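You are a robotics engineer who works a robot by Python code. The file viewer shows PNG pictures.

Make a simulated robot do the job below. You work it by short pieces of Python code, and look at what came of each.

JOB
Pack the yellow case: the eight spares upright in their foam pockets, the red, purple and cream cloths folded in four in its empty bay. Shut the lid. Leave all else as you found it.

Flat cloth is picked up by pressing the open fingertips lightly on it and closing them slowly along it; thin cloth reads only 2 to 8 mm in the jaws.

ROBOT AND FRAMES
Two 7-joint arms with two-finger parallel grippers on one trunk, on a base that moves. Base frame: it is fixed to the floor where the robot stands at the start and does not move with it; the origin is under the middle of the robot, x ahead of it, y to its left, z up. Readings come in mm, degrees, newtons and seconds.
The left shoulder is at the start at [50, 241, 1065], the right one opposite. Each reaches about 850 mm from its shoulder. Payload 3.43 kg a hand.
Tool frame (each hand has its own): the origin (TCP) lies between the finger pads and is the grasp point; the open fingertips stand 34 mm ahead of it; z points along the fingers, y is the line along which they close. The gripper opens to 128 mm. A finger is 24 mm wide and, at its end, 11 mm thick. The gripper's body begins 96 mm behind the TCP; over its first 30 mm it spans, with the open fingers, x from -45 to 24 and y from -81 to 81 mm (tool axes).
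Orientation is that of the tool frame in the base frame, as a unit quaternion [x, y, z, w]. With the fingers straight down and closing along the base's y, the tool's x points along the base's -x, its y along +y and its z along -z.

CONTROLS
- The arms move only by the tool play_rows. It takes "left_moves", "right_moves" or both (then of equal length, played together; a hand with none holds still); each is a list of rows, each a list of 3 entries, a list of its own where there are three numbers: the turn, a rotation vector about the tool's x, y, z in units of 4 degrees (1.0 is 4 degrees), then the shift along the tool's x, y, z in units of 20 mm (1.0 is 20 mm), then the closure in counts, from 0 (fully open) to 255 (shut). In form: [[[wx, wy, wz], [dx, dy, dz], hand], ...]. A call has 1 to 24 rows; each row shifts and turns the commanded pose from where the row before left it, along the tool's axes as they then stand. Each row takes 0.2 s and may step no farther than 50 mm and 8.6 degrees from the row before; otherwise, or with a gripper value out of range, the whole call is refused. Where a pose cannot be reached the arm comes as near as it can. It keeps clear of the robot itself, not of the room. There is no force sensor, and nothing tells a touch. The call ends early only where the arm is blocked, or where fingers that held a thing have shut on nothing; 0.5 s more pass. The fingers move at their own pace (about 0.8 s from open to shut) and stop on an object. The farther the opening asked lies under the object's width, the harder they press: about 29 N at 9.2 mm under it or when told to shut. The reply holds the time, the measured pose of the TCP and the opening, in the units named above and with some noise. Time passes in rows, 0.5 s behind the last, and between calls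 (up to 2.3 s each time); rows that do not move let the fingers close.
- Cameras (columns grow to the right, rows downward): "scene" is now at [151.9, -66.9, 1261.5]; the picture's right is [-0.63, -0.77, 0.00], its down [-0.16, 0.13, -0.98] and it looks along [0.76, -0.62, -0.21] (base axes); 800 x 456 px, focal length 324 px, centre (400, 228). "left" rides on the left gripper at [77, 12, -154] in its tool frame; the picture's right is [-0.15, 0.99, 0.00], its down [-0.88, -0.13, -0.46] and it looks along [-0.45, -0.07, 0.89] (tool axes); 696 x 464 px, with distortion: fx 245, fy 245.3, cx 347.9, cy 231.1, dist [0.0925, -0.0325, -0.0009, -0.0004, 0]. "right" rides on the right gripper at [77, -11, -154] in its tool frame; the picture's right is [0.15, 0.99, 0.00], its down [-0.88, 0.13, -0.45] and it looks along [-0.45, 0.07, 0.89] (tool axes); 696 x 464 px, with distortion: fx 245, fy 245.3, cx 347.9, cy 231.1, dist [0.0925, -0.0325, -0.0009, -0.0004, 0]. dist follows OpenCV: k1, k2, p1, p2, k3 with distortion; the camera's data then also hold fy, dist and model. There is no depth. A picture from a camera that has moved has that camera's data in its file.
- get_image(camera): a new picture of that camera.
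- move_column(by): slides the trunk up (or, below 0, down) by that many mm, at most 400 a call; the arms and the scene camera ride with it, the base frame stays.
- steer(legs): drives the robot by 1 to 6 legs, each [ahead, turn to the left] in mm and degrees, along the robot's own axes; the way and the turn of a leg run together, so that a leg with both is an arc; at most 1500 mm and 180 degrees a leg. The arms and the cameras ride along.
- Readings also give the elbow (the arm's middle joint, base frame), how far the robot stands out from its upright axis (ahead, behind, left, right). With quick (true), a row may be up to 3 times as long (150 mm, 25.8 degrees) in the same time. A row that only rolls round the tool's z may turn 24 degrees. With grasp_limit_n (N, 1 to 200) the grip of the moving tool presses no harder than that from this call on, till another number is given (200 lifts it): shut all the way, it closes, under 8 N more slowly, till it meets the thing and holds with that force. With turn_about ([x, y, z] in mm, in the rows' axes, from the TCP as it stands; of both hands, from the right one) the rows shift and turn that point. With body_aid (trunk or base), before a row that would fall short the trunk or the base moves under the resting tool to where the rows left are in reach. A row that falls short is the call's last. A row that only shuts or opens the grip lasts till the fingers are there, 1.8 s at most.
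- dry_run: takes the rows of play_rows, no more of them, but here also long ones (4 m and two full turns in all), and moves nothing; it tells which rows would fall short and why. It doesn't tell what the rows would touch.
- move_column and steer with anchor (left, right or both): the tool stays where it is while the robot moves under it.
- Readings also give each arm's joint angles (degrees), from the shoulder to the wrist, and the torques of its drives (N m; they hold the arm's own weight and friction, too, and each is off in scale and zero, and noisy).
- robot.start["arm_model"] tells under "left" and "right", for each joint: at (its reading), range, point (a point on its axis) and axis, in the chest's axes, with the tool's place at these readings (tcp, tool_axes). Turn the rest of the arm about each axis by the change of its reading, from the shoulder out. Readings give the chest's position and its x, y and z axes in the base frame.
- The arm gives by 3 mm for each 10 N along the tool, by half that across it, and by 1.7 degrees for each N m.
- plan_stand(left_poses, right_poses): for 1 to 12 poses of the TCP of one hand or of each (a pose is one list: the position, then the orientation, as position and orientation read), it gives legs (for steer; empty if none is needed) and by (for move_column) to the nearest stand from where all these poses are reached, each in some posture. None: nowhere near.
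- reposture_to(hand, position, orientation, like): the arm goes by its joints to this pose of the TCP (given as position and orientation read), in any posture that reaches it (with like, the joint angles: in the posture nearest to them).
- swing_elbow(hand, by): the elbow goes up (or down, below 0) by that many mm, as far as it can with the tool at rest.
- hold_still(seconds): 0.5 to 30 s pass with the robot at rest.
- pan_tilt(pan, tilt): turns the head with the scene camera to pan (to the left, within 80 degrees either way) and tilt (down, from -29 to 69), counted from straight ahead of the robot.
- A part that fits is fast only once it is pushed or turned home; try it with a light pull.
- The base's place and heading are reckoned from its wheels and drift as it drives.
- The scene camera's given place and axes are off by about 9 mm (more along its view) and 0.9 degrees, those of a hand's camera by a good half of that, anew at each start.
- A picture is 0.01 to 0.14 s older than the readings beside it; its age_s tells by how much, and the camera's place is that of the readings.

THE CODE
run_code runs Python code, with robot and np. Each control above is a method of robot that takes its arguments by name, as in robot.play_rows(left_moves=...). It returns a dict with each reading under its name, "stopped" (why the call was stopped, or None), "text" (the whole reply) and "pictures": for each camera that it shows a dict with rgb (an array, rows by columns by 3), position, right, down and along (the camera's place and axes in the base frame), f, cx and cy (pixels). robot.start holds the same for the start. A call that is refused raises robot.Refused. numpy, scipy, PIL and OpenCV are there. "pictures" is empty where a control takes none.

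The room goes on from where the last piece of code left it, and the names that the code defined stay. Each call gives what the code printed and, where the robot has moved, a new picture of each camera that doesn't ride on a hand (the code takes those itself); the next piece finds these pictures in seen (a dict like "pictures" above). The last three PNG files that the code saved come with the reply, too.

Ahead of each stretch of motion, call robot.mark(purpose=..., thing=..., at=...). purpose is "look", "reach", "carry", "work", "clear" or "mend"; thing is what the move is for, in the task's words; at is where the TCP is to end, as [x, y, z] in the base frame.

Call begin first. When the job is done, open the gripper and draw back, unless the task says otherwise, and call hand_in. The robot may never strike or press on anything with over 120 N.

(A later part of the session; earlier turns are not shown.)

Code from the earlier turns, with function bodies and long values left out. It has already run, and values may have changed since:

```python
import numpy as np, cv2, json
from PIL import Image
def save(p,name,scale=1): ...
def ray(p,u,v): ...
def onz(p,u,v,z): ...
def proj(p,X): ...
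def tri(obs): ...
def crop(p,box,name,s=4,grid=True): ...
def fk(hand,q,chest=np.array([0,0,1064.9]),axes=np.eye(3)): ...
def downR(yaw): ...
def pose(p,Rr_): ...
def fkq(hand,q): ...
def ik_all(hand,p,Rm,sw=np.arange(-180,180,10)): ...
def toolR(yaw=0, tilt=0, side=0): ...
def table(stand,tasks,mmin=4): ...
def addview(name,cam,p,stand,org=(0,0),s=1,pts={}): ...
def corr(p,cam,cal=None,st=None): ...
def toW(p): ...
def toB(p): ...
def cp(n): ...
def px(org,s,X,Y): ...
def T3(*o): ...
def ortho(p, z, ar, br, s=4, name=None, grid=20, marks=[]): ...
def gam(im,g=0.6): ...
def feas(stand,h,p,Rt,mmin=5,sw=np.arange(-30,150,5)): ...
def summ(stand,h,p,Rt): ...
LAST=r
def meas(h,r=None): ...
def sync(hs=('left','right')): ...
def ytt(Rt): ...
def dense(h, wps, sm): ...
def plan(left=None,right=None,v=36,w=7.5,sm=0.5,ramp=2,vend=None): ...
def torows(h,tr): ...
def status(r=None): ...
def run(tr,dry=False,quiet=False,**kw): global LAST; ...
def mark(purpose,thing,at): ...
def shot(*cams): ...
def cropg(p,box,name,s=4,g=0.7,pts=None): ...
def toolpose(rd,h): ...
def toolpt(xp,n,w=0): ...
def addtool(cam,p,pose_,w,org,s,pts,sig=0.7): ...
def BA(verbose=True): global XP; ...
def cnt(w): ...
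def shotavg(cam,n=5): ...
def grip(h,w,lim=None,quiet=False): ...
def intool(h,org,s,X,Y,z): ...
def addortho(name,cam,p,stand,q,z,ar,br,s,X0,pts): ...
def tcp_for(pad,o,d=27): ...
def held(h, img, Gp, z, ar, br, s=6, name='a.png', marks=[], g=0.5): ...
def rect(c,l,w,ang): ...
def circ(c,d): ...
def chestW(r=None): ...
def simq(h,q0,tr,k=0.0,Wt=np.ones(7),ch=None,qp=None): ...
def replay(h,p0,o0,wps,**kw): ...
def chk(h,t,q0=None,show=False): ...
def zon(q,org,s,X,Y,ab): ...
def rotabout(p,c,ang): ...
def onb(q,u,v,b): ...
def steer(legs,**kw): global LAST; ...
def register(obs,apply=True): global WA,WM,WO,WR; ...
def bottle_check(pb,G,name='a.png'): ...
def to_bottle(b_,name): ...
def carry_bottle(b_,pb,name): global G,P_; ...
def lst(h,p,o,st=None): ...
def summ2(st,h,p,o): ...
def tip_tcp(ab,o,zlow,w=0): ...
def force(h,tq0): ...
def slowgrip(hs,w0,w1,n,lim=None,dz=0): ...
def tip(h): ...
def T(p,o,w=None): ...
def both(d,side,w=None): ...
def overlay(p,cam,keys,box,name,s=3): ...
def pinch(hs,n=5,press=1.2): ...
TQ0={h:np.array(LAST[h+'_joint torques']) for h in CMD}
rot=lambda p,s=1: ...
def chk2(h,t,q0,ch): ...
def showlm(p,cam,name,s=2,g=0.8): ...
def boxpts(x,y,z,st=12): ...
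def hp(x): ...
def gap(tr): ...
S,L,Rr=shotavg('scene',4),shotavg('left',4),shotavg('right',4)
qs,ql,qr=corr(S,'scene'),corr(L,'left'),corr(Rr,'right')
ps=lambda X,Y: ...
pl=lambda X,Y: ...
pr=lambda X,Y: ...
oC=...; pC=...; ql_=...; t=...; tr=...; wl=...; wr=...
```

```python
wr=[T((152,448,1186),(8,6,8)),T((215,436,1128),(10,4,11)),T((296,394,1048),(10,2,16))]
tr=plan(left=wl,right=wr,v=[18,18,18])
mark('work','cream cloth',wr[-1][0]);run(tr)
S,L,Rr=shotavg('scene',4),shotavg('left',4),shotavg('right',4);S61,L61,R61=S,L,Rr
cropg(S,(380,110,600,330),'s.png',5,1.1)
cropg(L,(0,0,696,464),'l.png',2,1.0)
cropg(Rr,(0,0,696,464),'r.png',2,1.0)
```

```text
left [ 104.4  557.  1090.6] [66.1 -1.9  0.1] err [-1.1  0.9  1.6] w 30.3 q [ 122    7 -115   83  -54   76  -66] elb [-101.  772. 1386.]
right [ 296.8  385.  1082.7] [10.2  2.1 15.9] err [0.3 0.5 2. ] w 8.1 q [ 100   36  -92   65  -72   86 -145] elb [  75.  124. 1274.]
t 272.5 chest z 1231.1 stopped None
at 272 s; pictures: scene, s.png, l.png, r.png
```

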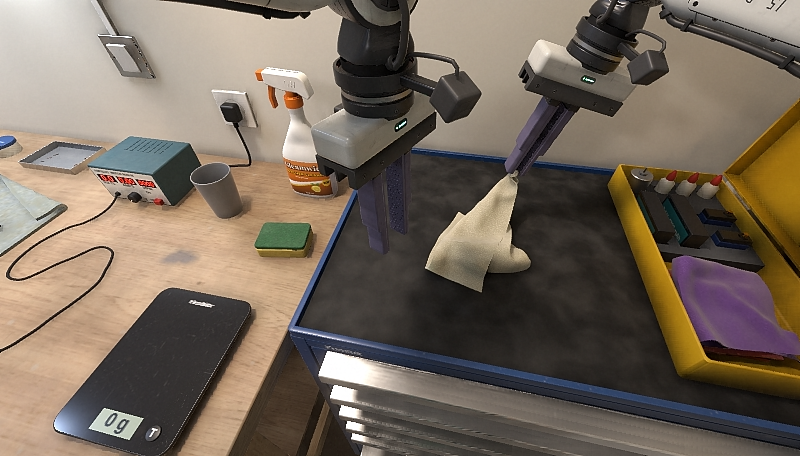

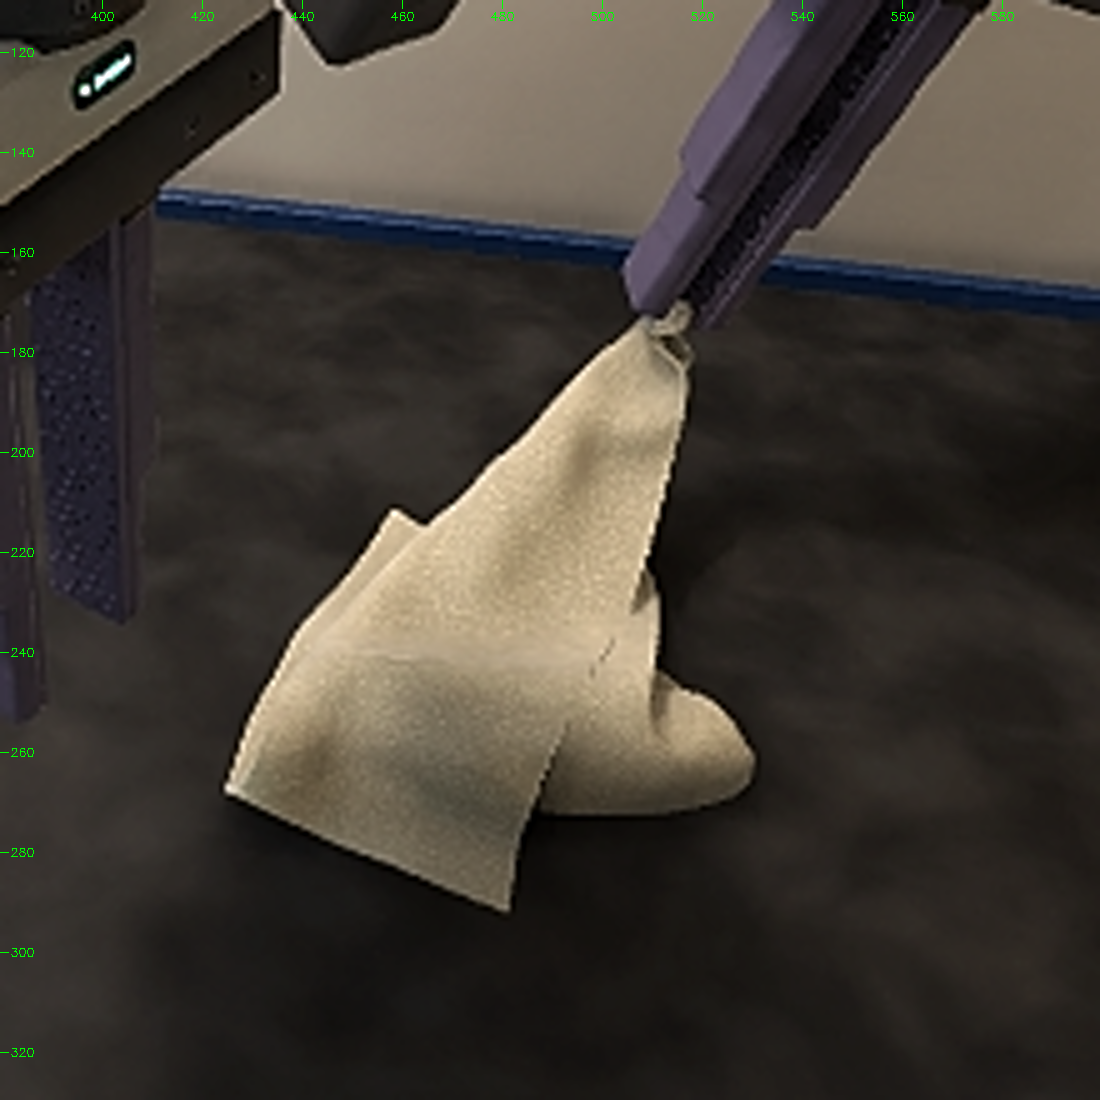

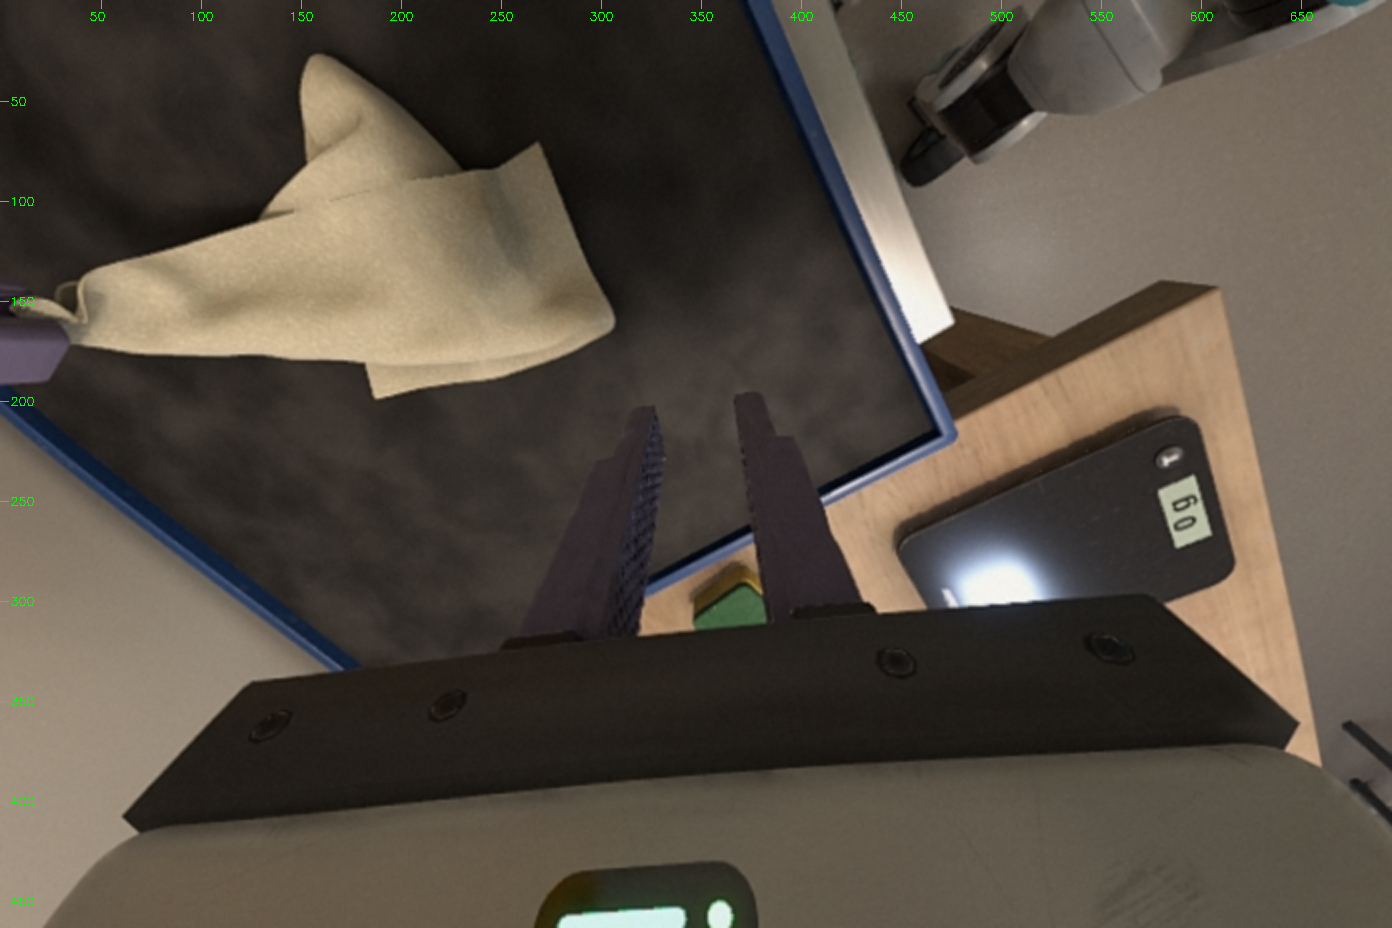

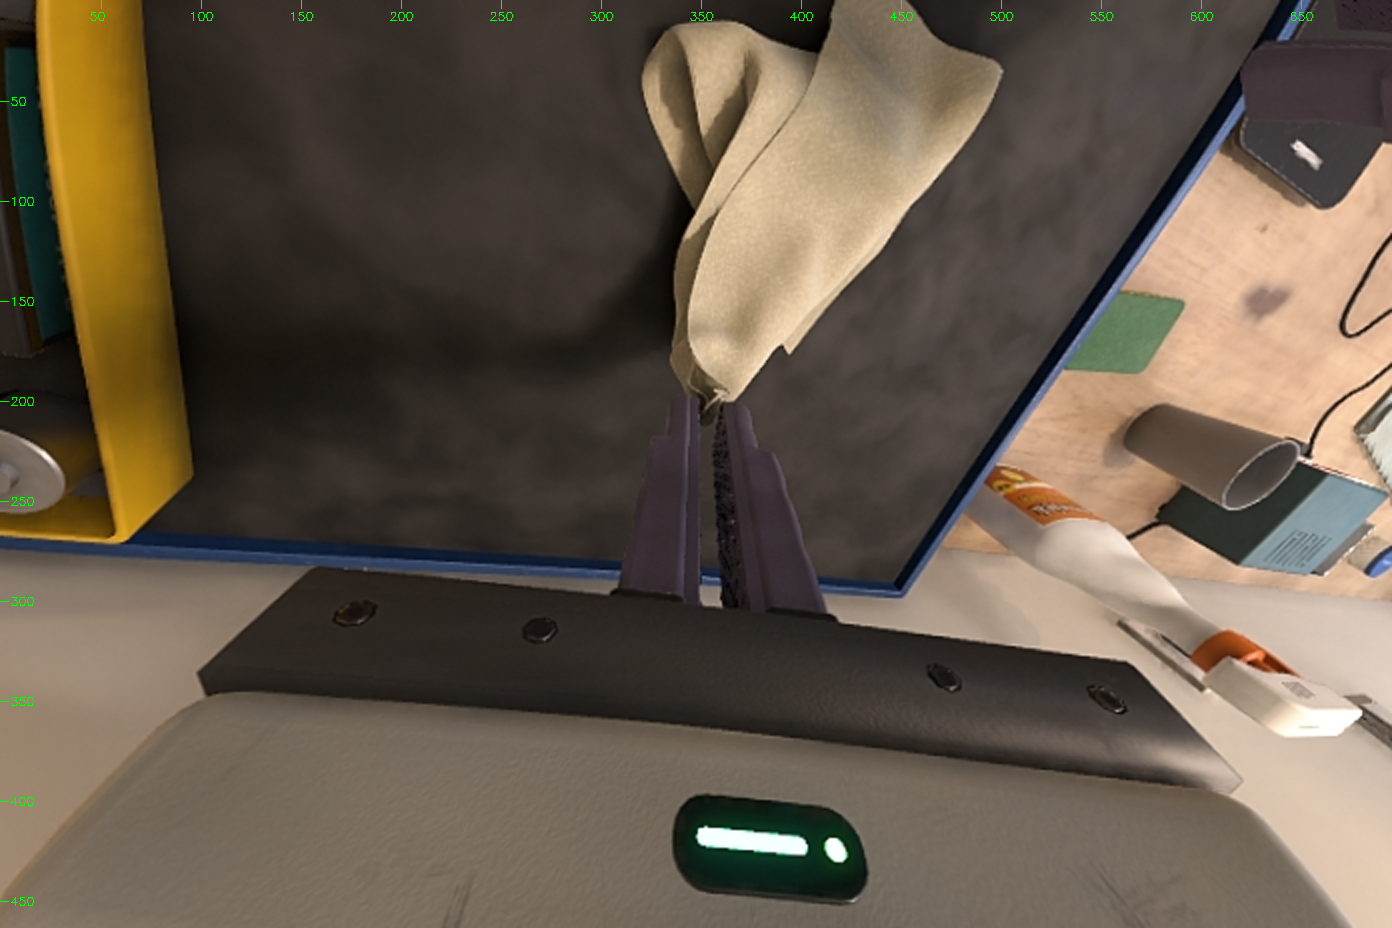

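```python
qs,ql,qr=corr(S61,'scene'),corr(L61,'left'),corr(R61,'right')
ps=lambda X,Y:(qs,*px((380,110),5,X,Y));pl=lambda X,Y:(ql,*px((0,0),2,X,Y))
print('C',T3(ps(510,913),pl(539,141)))
print('e',T3(ps(517,845),pl(497,168)))
print('e2',T3(ps(540,790),pl(463,172)))
print('f',T3(ps(225,790),pl(616,323)))
print('D',T3(ps(393,508),pl(374,399)))
a=ortho(qs,963,(80,220),(370,530),4.5);b=ortho(ql,963,(80,220),(370,530),4.5)
Image.fromarray(gam(np.hstack([a,b]),1.1)).save('o.png')
```

```text
C (array([114. , 422.7, 958.2]), [0.5, 0.5])
e (array([138.3, 421.2, 959.1]), [0.1, 0.1])
e2 (array([149.3, 417.6, 973. ]), [0.3, 0.3])
f (array([128.7, 509.2, 974.8]), [0.4, 0.4])
D (array([282.2, 470.6, 956.8]), [0.2, 0.2])
at 272 s; pictures: o.png
```

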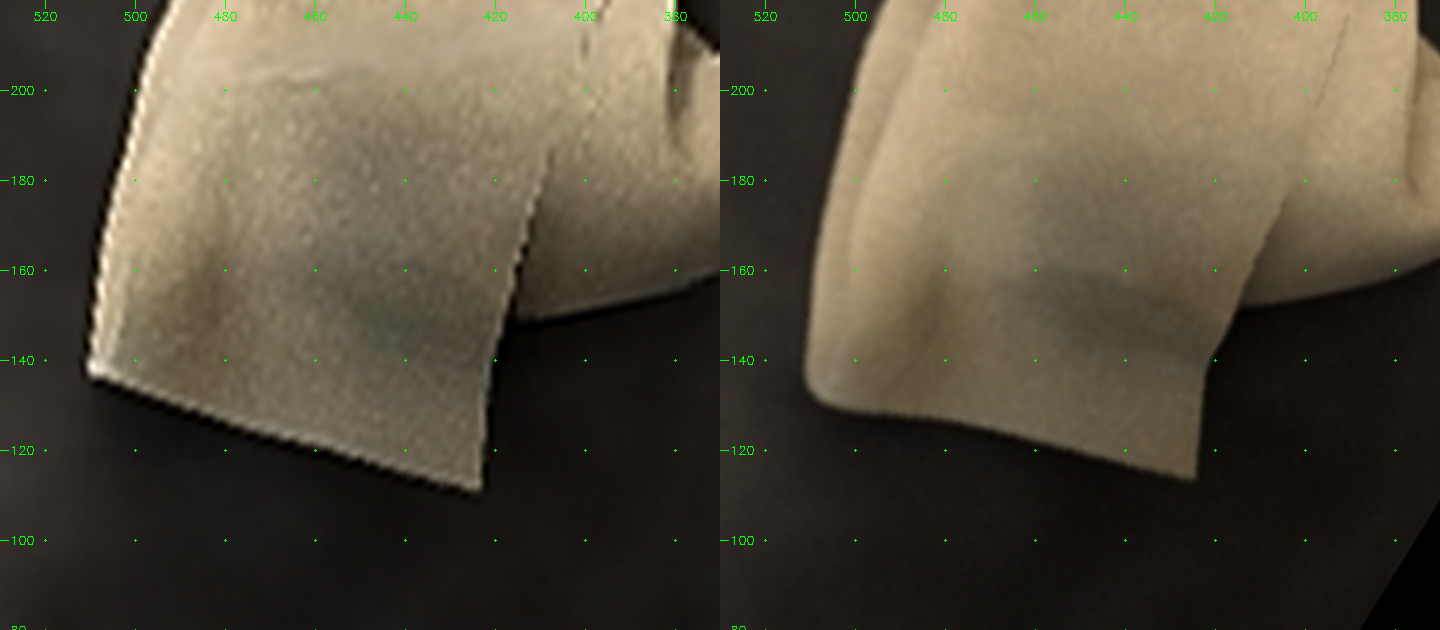

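```python
oC=(24,0,0);pC=tip_tcp((128,440),oC,961)
wl=[(pC+[-8,45,60],(38,-1,0),33),(pC+[-2,4,24],oC,33),(pC+[0,0,7],oC,33)]
tr=plan(left=wl,v=[26,18,10]);chk('left',tr['left']);g=gap(tr)
if g>30:
    mark('reach','cream cloth',pC);run(tr)
    TQ0['left']=np.array(LAST['left_joint torques'])
    S,L=shotavg('scene',3),shotavg('left',3)
    cropg(L,(240,100,500,300),'l.png',4,0.9)
    cropg(S,(410,210,550,320),'s.png',8,0.9)
```

```text
left 11 rows; end q [ 107.  -14. -113.   65.  -62.   74. -101.] margins [ 49.   9.  32.  62. 102.  38.  71.] elbow b min 669.0 z min 1311.0 end [ -53.  669. 1311.] err 0.0
hand gap [111. 104.  90.  71.  56.  47.  41.  42.  48.  51.  50.]
left [ 127.3  440.9 1003.6] [24.4 -0.3  0. ] err [-0.7  0.9  1.6] w 33.3 q [ 107  -13 -113   65  -63   74 -101] elb [ -53.  670. 1312.]
right [ 296.4  385.1 1082.7] [10.1  2.2 15.9] err [-0.1  0.5  2. ] w 8.1 q [ 100   36  -92   65  -73   85 -145] elb [  74.  123. 1275.]
t 275.2 chest z 1232.3 stopped None
at 275 s; pictures: scene, l.png, s.png
```

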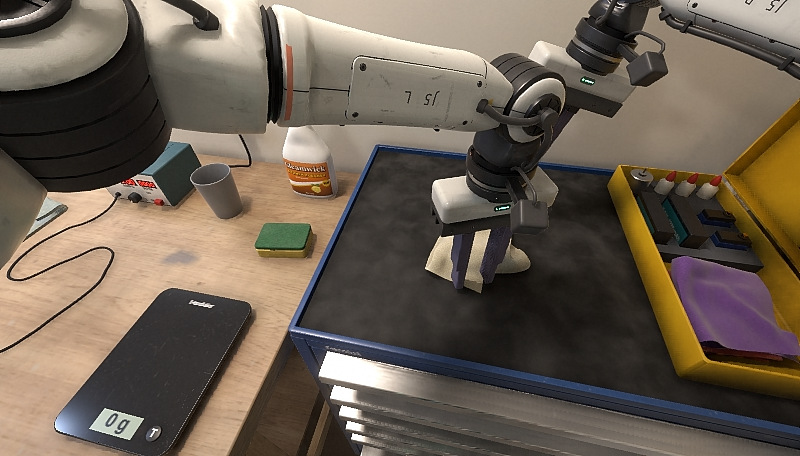

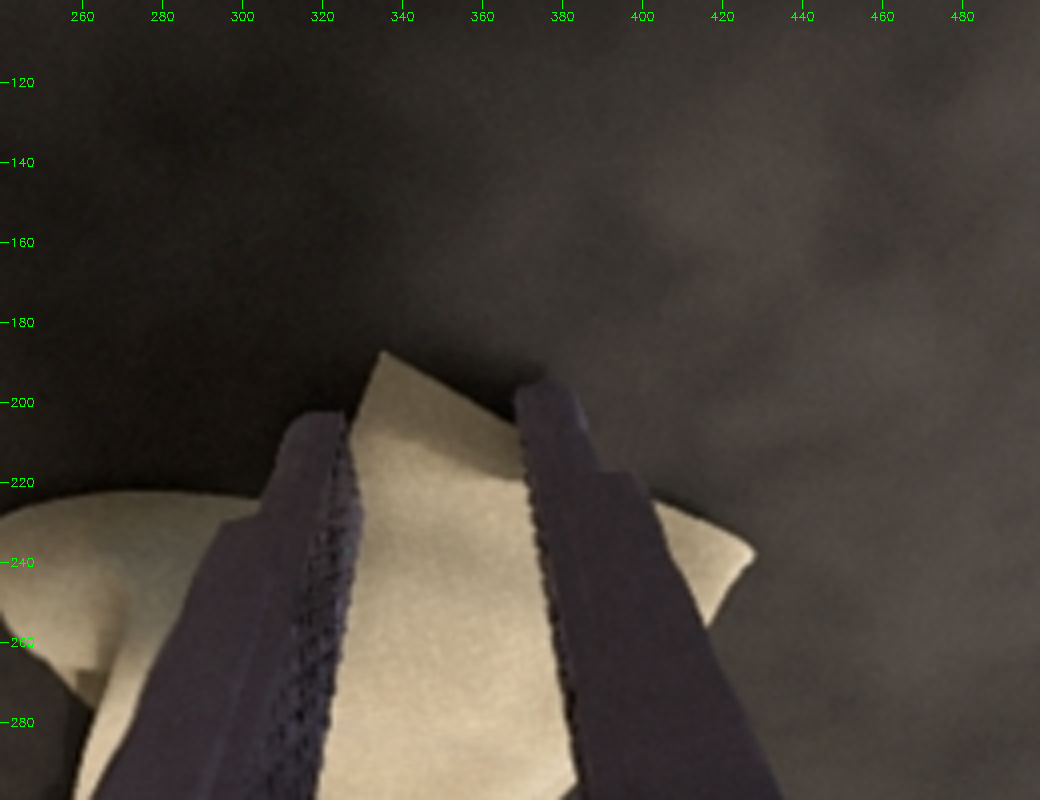

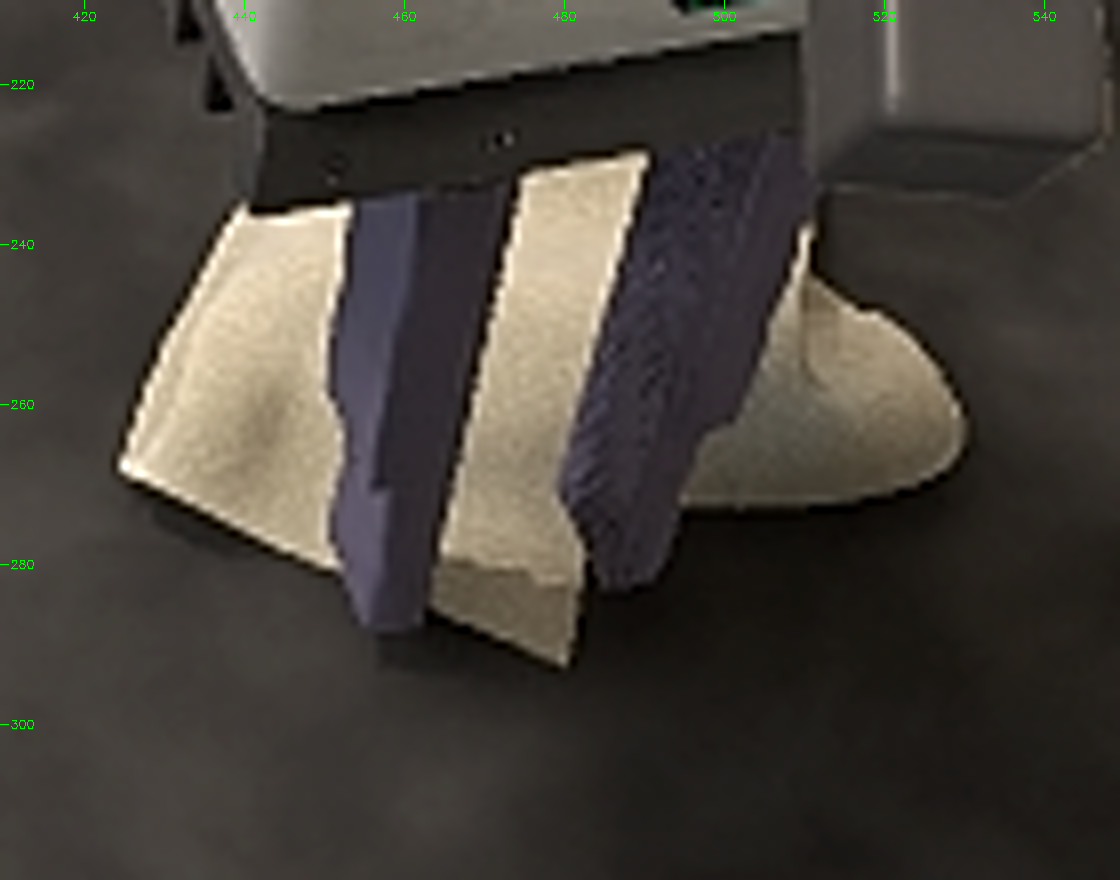

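```python
mark('reach','cream cloth',pC)
run(plan(left=[(pC+[0.5,0,-1.3],oC,33)],v=6,ramp=1),quiet=True)
print(force('left',TQ0['left']),meas('left'))
pinch(['left'],5,1.2)
print(force('left',TQ0['left']))
S,L=shotavg('scene',3),shotavg('left',3)
cropg(L,(240,100,500,300),'l.png',4,0.9)
cropg(S,(410,210,550,320),'s.png',8,0.9)
```

```text
[0.4 0.4 2.3] (array([127.97140195, 440.53898218, 996.3       ]), Rotation.from_matrix(array([[-0.91102184, -0.41235031, -0.00253313],
                            [-0.4123347 ,  0.91101841, -0.00505528],
                            [ 0.00439227, -0.00356098, -0.99998401]])))
left [128.1 440.1 996.2] [24.5  0.1 -0. ] err [-0.4  0.1  3.1] w 2.2 q [ 106  -14 -113   65  -63   74 -100] elb [ -52.  669. 1308.]
right [ 296.2  384.9 1082.9] [10.1  2.2 15.9] err [-0.3  0.3  2.2] w 8.1 q [ 100   36  -92   65  -73   85 -145] elb [  74.  123. 1275.]
t 283.0 chest z 1232.3 stopped None
[ 0.7 -1.1  3.5]
at 283 s; pictures: scene, l.png, s.png
```

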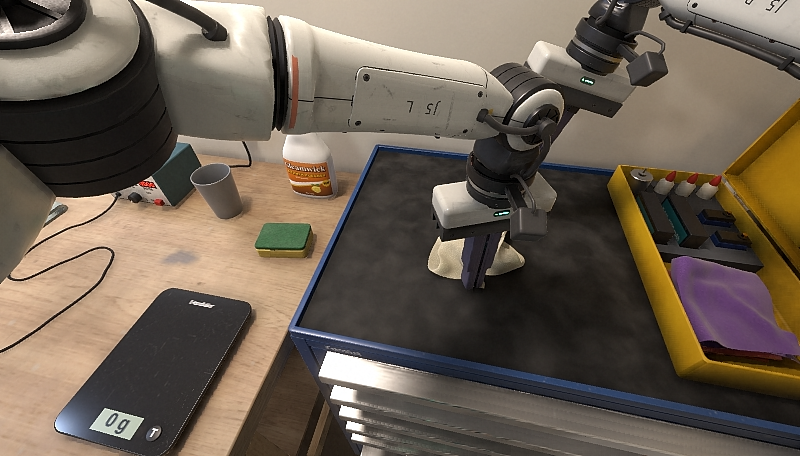

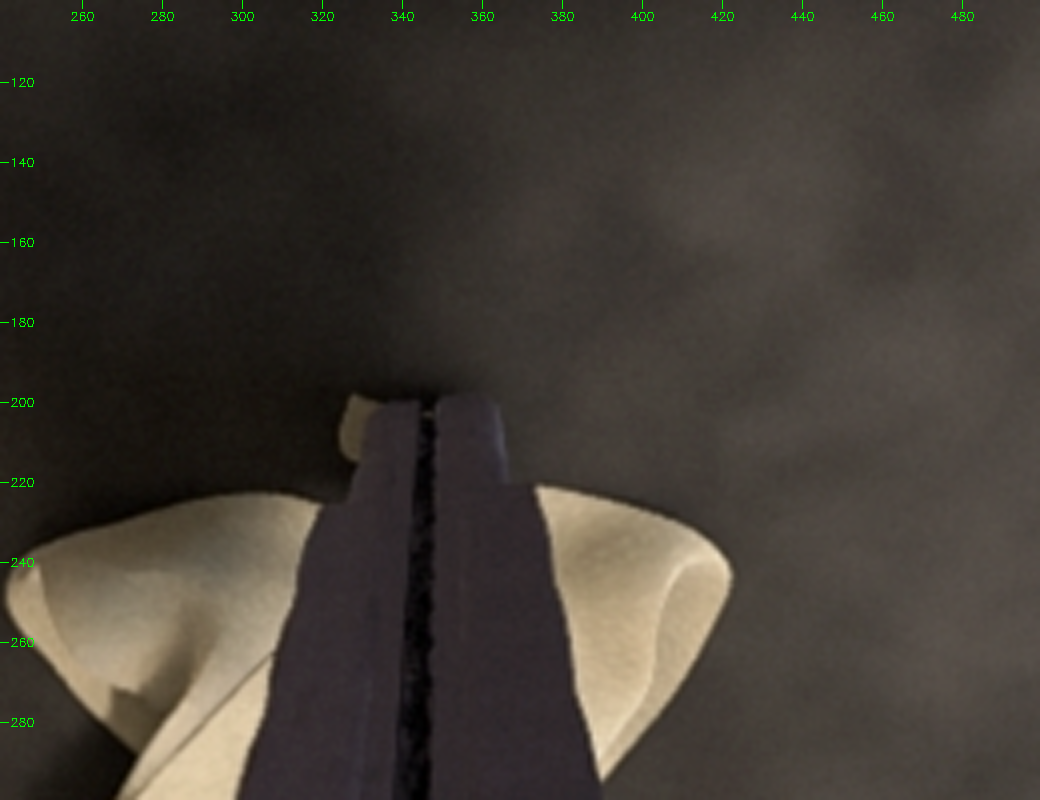

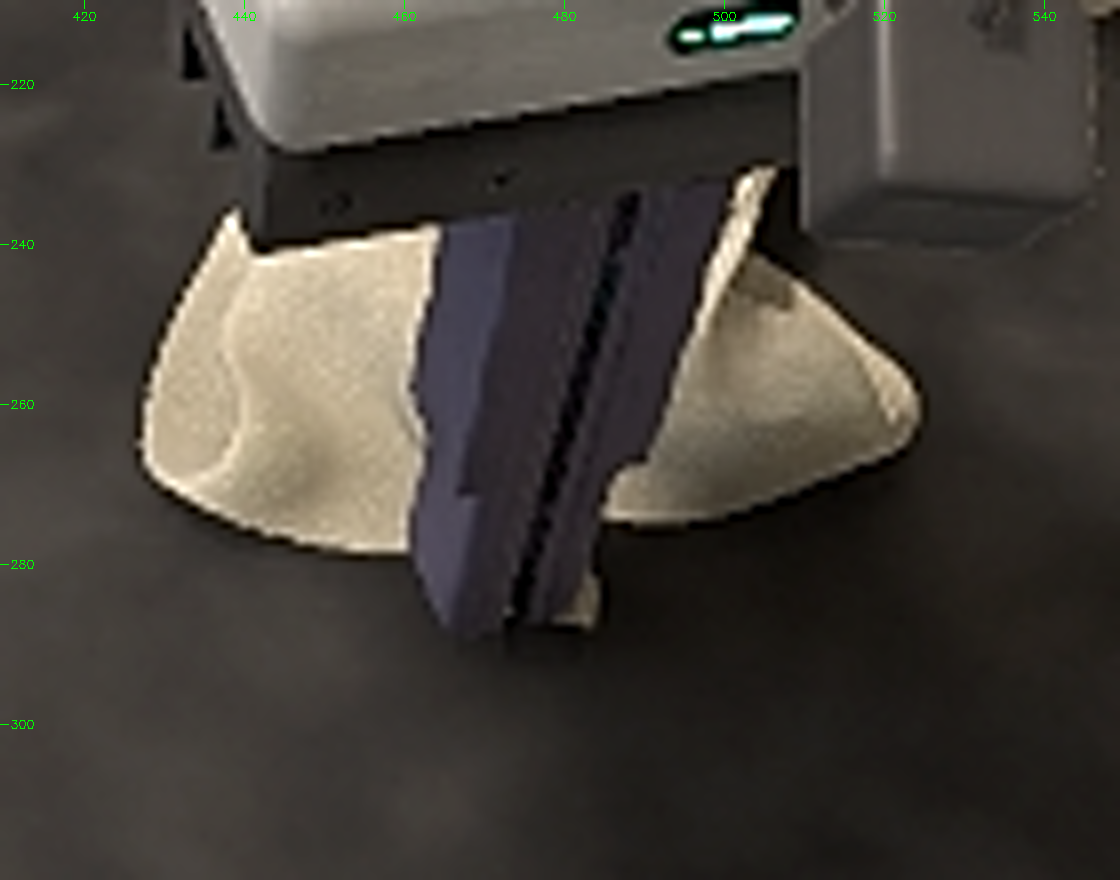

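```python
wl=[T((124,458,1020),(20,0,-3)),T((105,525,1130),(8,4,-10)),T((83,590,1212),(-6,6,-18))]
wr=[T((284,394,1085),(10,2,16)),T((205,396,1160),(10,4,14)),T((117,400,1212),(10,6,10))]
tr=plan(left=wl,right=wr,v=[18,24,24]);chk('right',tr['right']);chk('left',tr['left']);g=gap(tr)
tips=lambda t:np.array([x[:3]+34*toolR(*x[3:6]).as_matrix()[:,2] for x in t])
print(np.linalg.norm(tips(tr['left'])-tips(tr['right']),axis=1).round())
if g>25:
    mark('work','cream cloth',wl[-1][0]);run(tr)
    S,L,Rr=shot('scene','left','right');S62,L62,R62=S,L,Rr
    cropg(S,(300,60,620,330),'s.png',4,1.1)
    cropg(L,(0,0,696,464),'l.png',2,1.0)
    cropg(Rr,(0,0,696,464),'r.png',2,1.0)
```

```text
right 16 rows; end q [ 122.   43.  -85.  100.  -63.   99. -112.] margins [48. 60. 55. 44. 92. 16. 27.] elbow b min 79.0 z min 1275.0 end [  30.   80. 1361.] err 0.0
left 16 rows; end q [ 122.   27.  -92.   84.  -52.   89. -142.] margins [ 48.  10.  34.  57. 101.  26.  30.] elbow b min 672.0 z min 1309.0 end [-154.  863. 1381.] err 0.0
hand gap [52. 57. 54. 52. 52. 50. 43. 39. 39. 42. 50. 59. 69. 80. 89. 93.]
[194. 192. 189. 186. 181. 175. 171. 167. 166. 165. 167. 170. 176. 183. 190. 193.]
left [  79.9  601.2 1245.5] [ -5.8   6.  -18. ] err [-0.8  0.4  1.3] w 2.2 q [ 122   27  -92   84  -52   89 -141] elb [-154.  863. 1381.]
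right [ 113.7  394.  1246.7] [9.9 6.  9.9] err [-0.8  0.4  1.4] w 8.1 q [ 122   43  -85  100  -63  100 -111] elb [  32.   81. 1360.]
t 286.6 chest z 1232.3 stopped None
at 288 s; pictures: scene, s.png, l.png, r.png
```

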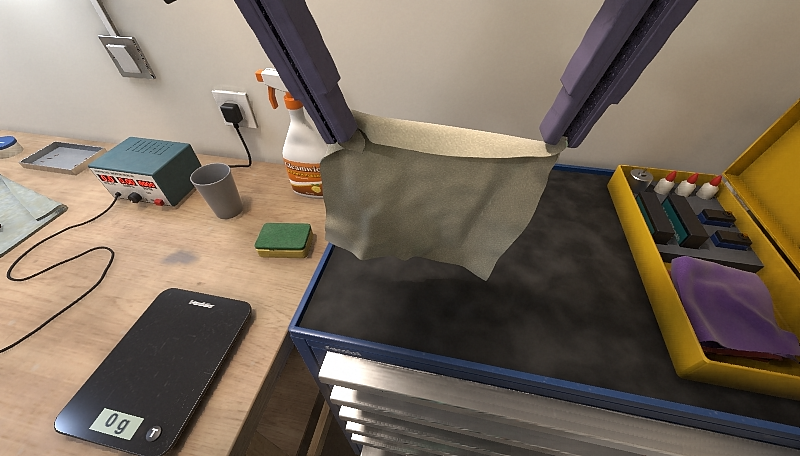

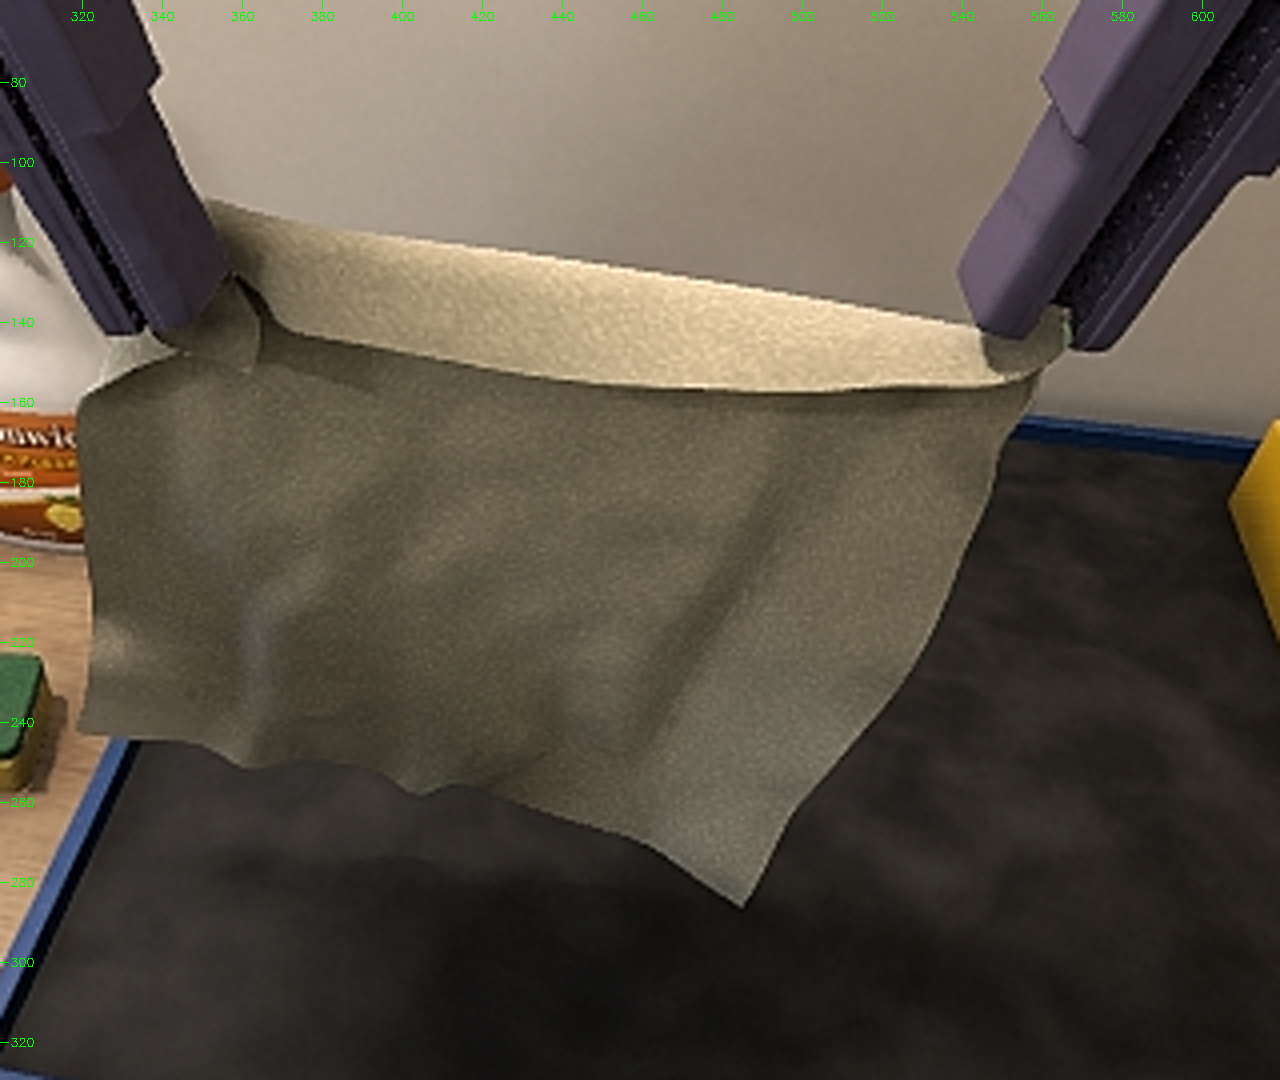

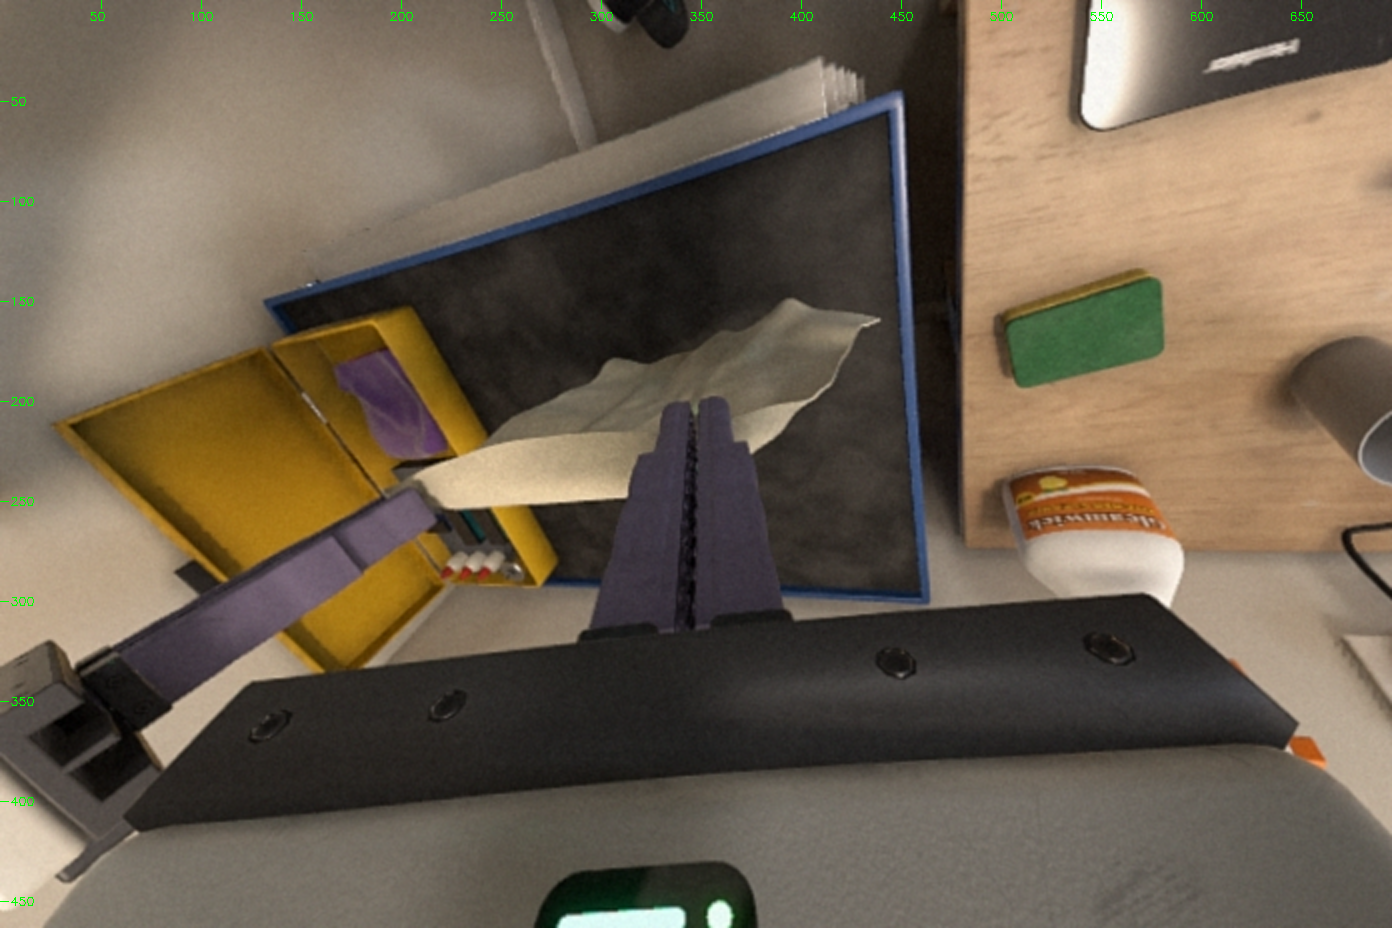

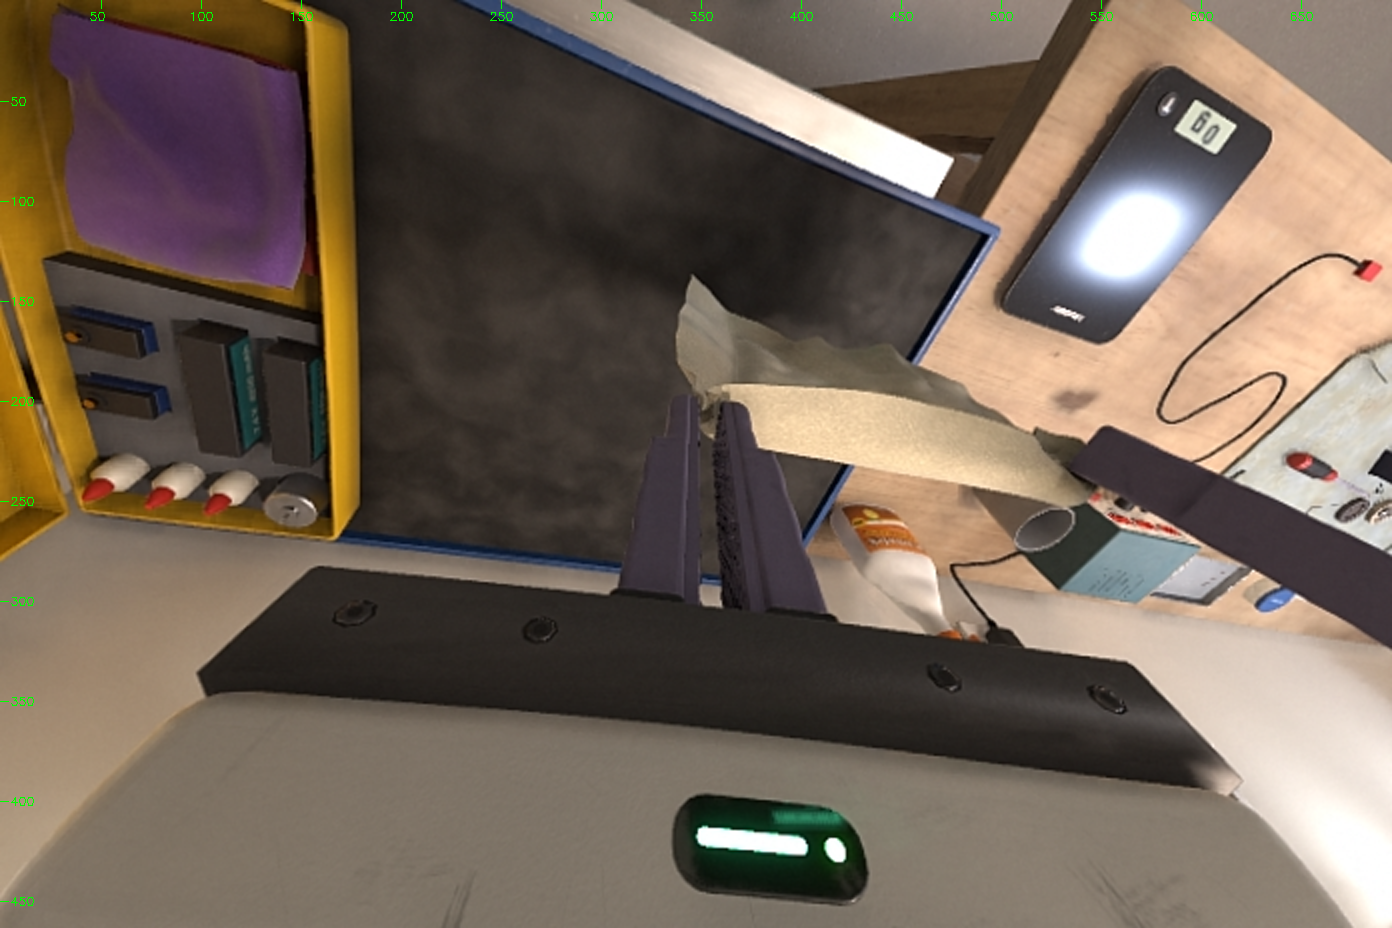

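```python
S,L,Rr=shotavg('scene',3),shotavg('left',3),shotavg('right',3);S62,L62,R62=S,L,Rr
cropg(S,(300,60,620,330),'s.png',4,1.0)
cropg(L,(180,120,460,280),'l.png',5,1.0)
cropg(Rr,(310,120,590,280),'r.png',5,1.0)
```

```text
at 289 s; pictures: s.png, l.png, r.png
```

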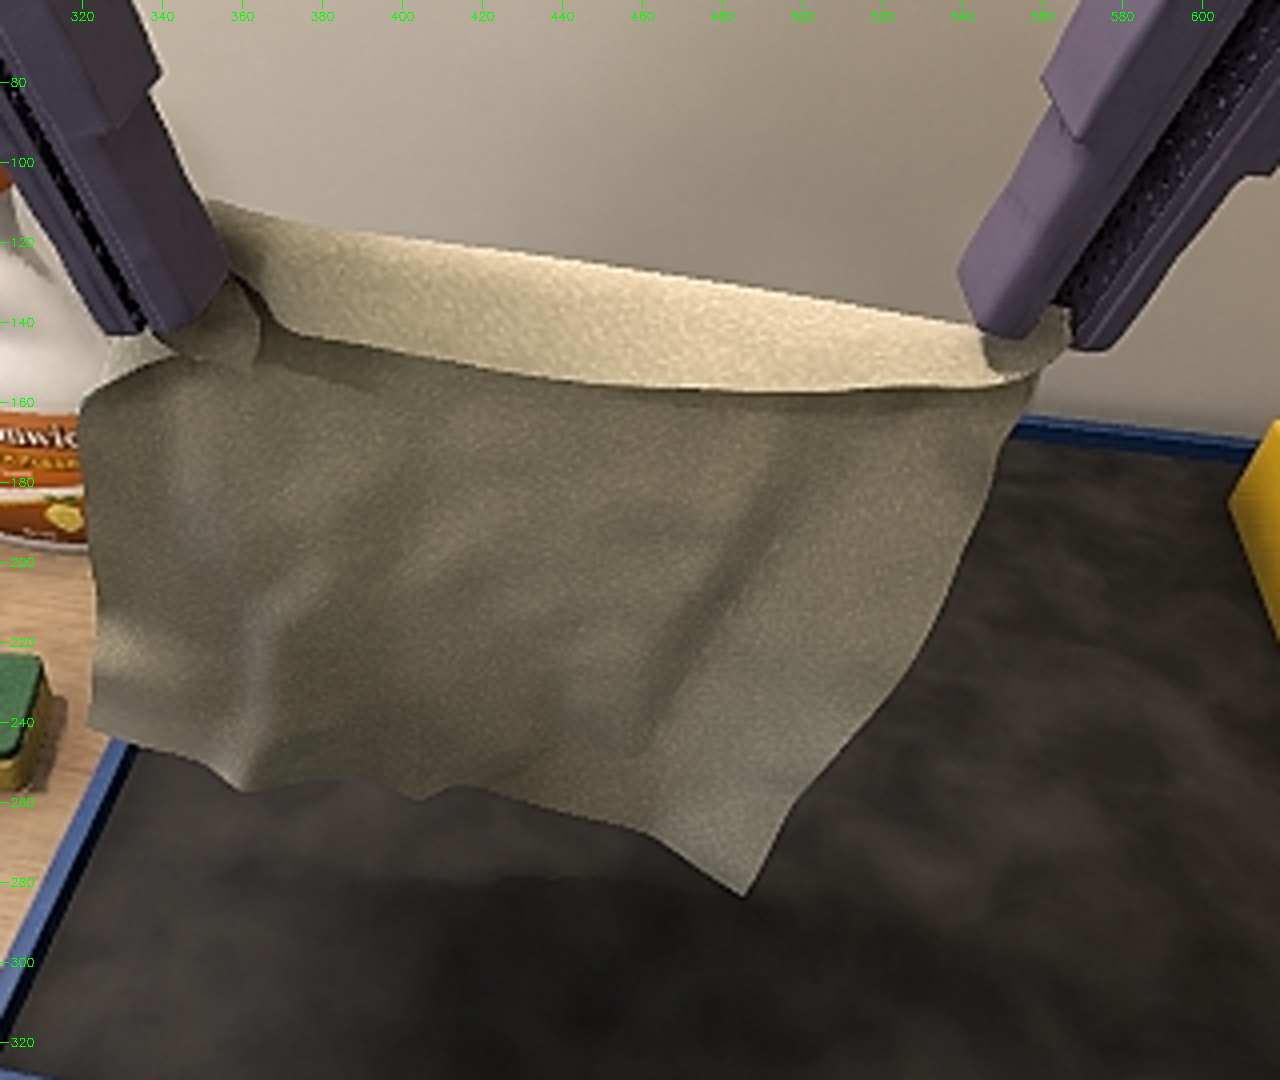

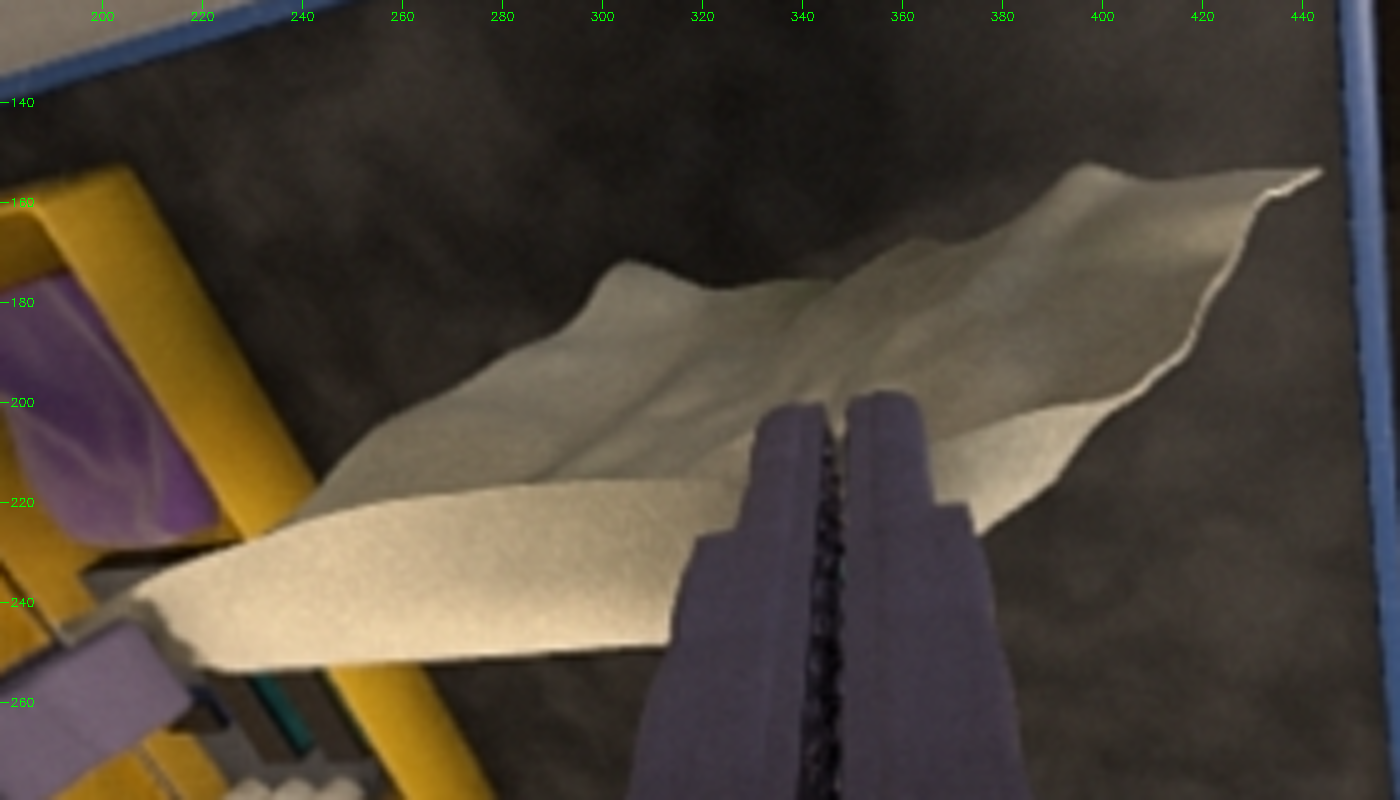

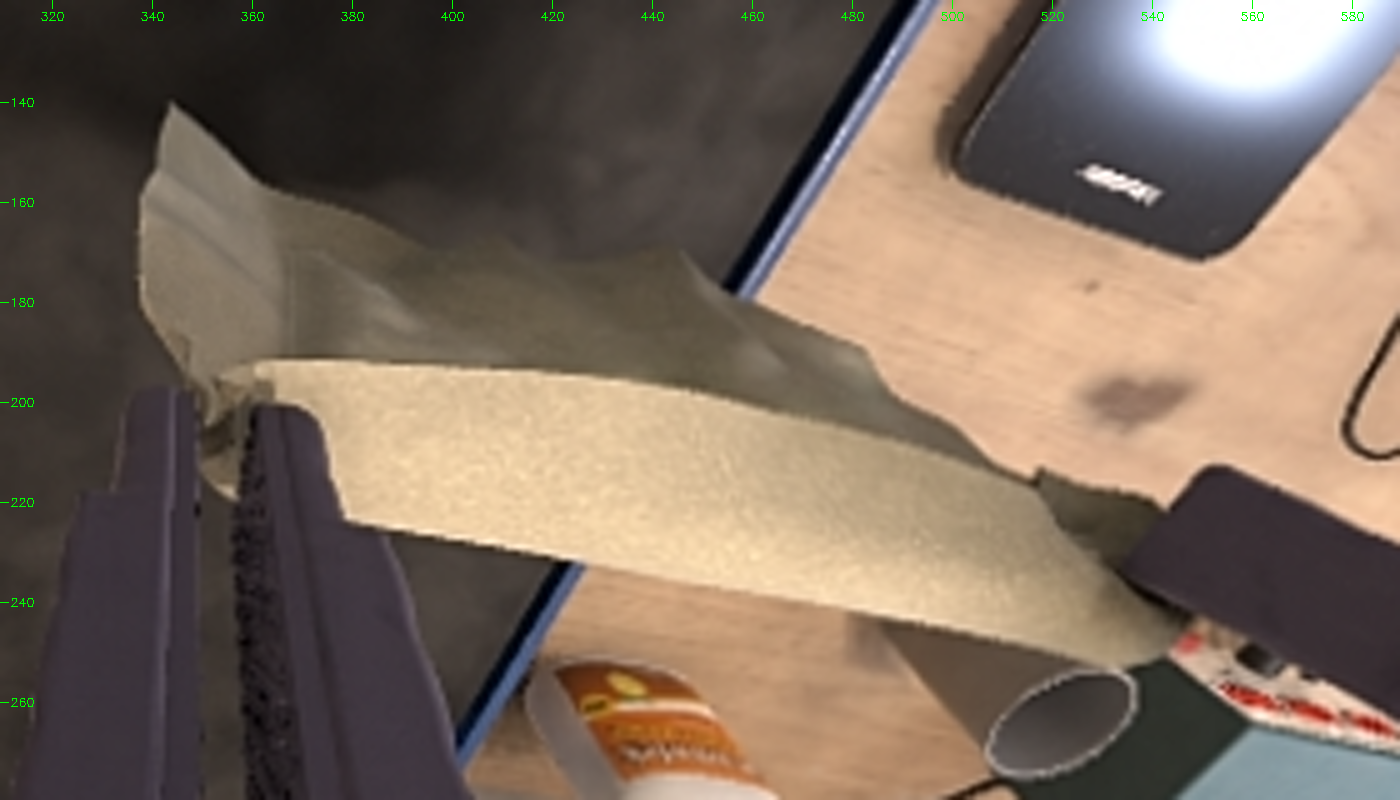

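```python
qs,ql,qr=corr(S62,'scene'),corr(L62,'left'),corr(R62,'right')
ps=lambda X,Y:(qs,*px((300,60),4,X,Y));pl=lambda X,Y:(ql,*px((180,120),5,X,Y));pr=lambda X,Y:(qr,*px((310,120),5,X,Y))
print('B',T3(ps(745,896),pl(628,260),pr(172,100)))
print('D',T3(ps(87,727),pl(1324,171),pr(865,348)))
print('m1',T3(ps(243,792),pl(1088,163),pr(682,250)))
print('m2',T3(ps(418,800),pl(915,238),pr(497,235)))
print('Ctip',T3(ps(252,372),pr(1040,468)))
print('fold top L',T3(ps(208,199),pr(1125,668)))
print('edge L',T3(ps(80,403),pl(1110,402)))
```

```text
B (array([108.2, 422.3, 990.2]), [0.9, 0.4, 0.5])
D (array([ 104. ,  657.7, 1037.6]), [8.2, 1.8, 6.7])
m1 (array([  97.5,  597. , 1016.7]), [1.1, 0.2, 0.9])
m2 (array([ 112.9,  537.9, 1007.5]), [0.3, 0.2, 0.2])
Ctip (array([  83.9,  572.1, 1196.3]), [0.1, 0.1])
fold top L (array([ 108.6,  587.6, 1226. ]), [0.5, 0.5])
edge L (array([  96.4,  624.9, 1172.1]), [0.1, 0.1])
at 289 s; pictures: none, as the robot has not moved
```

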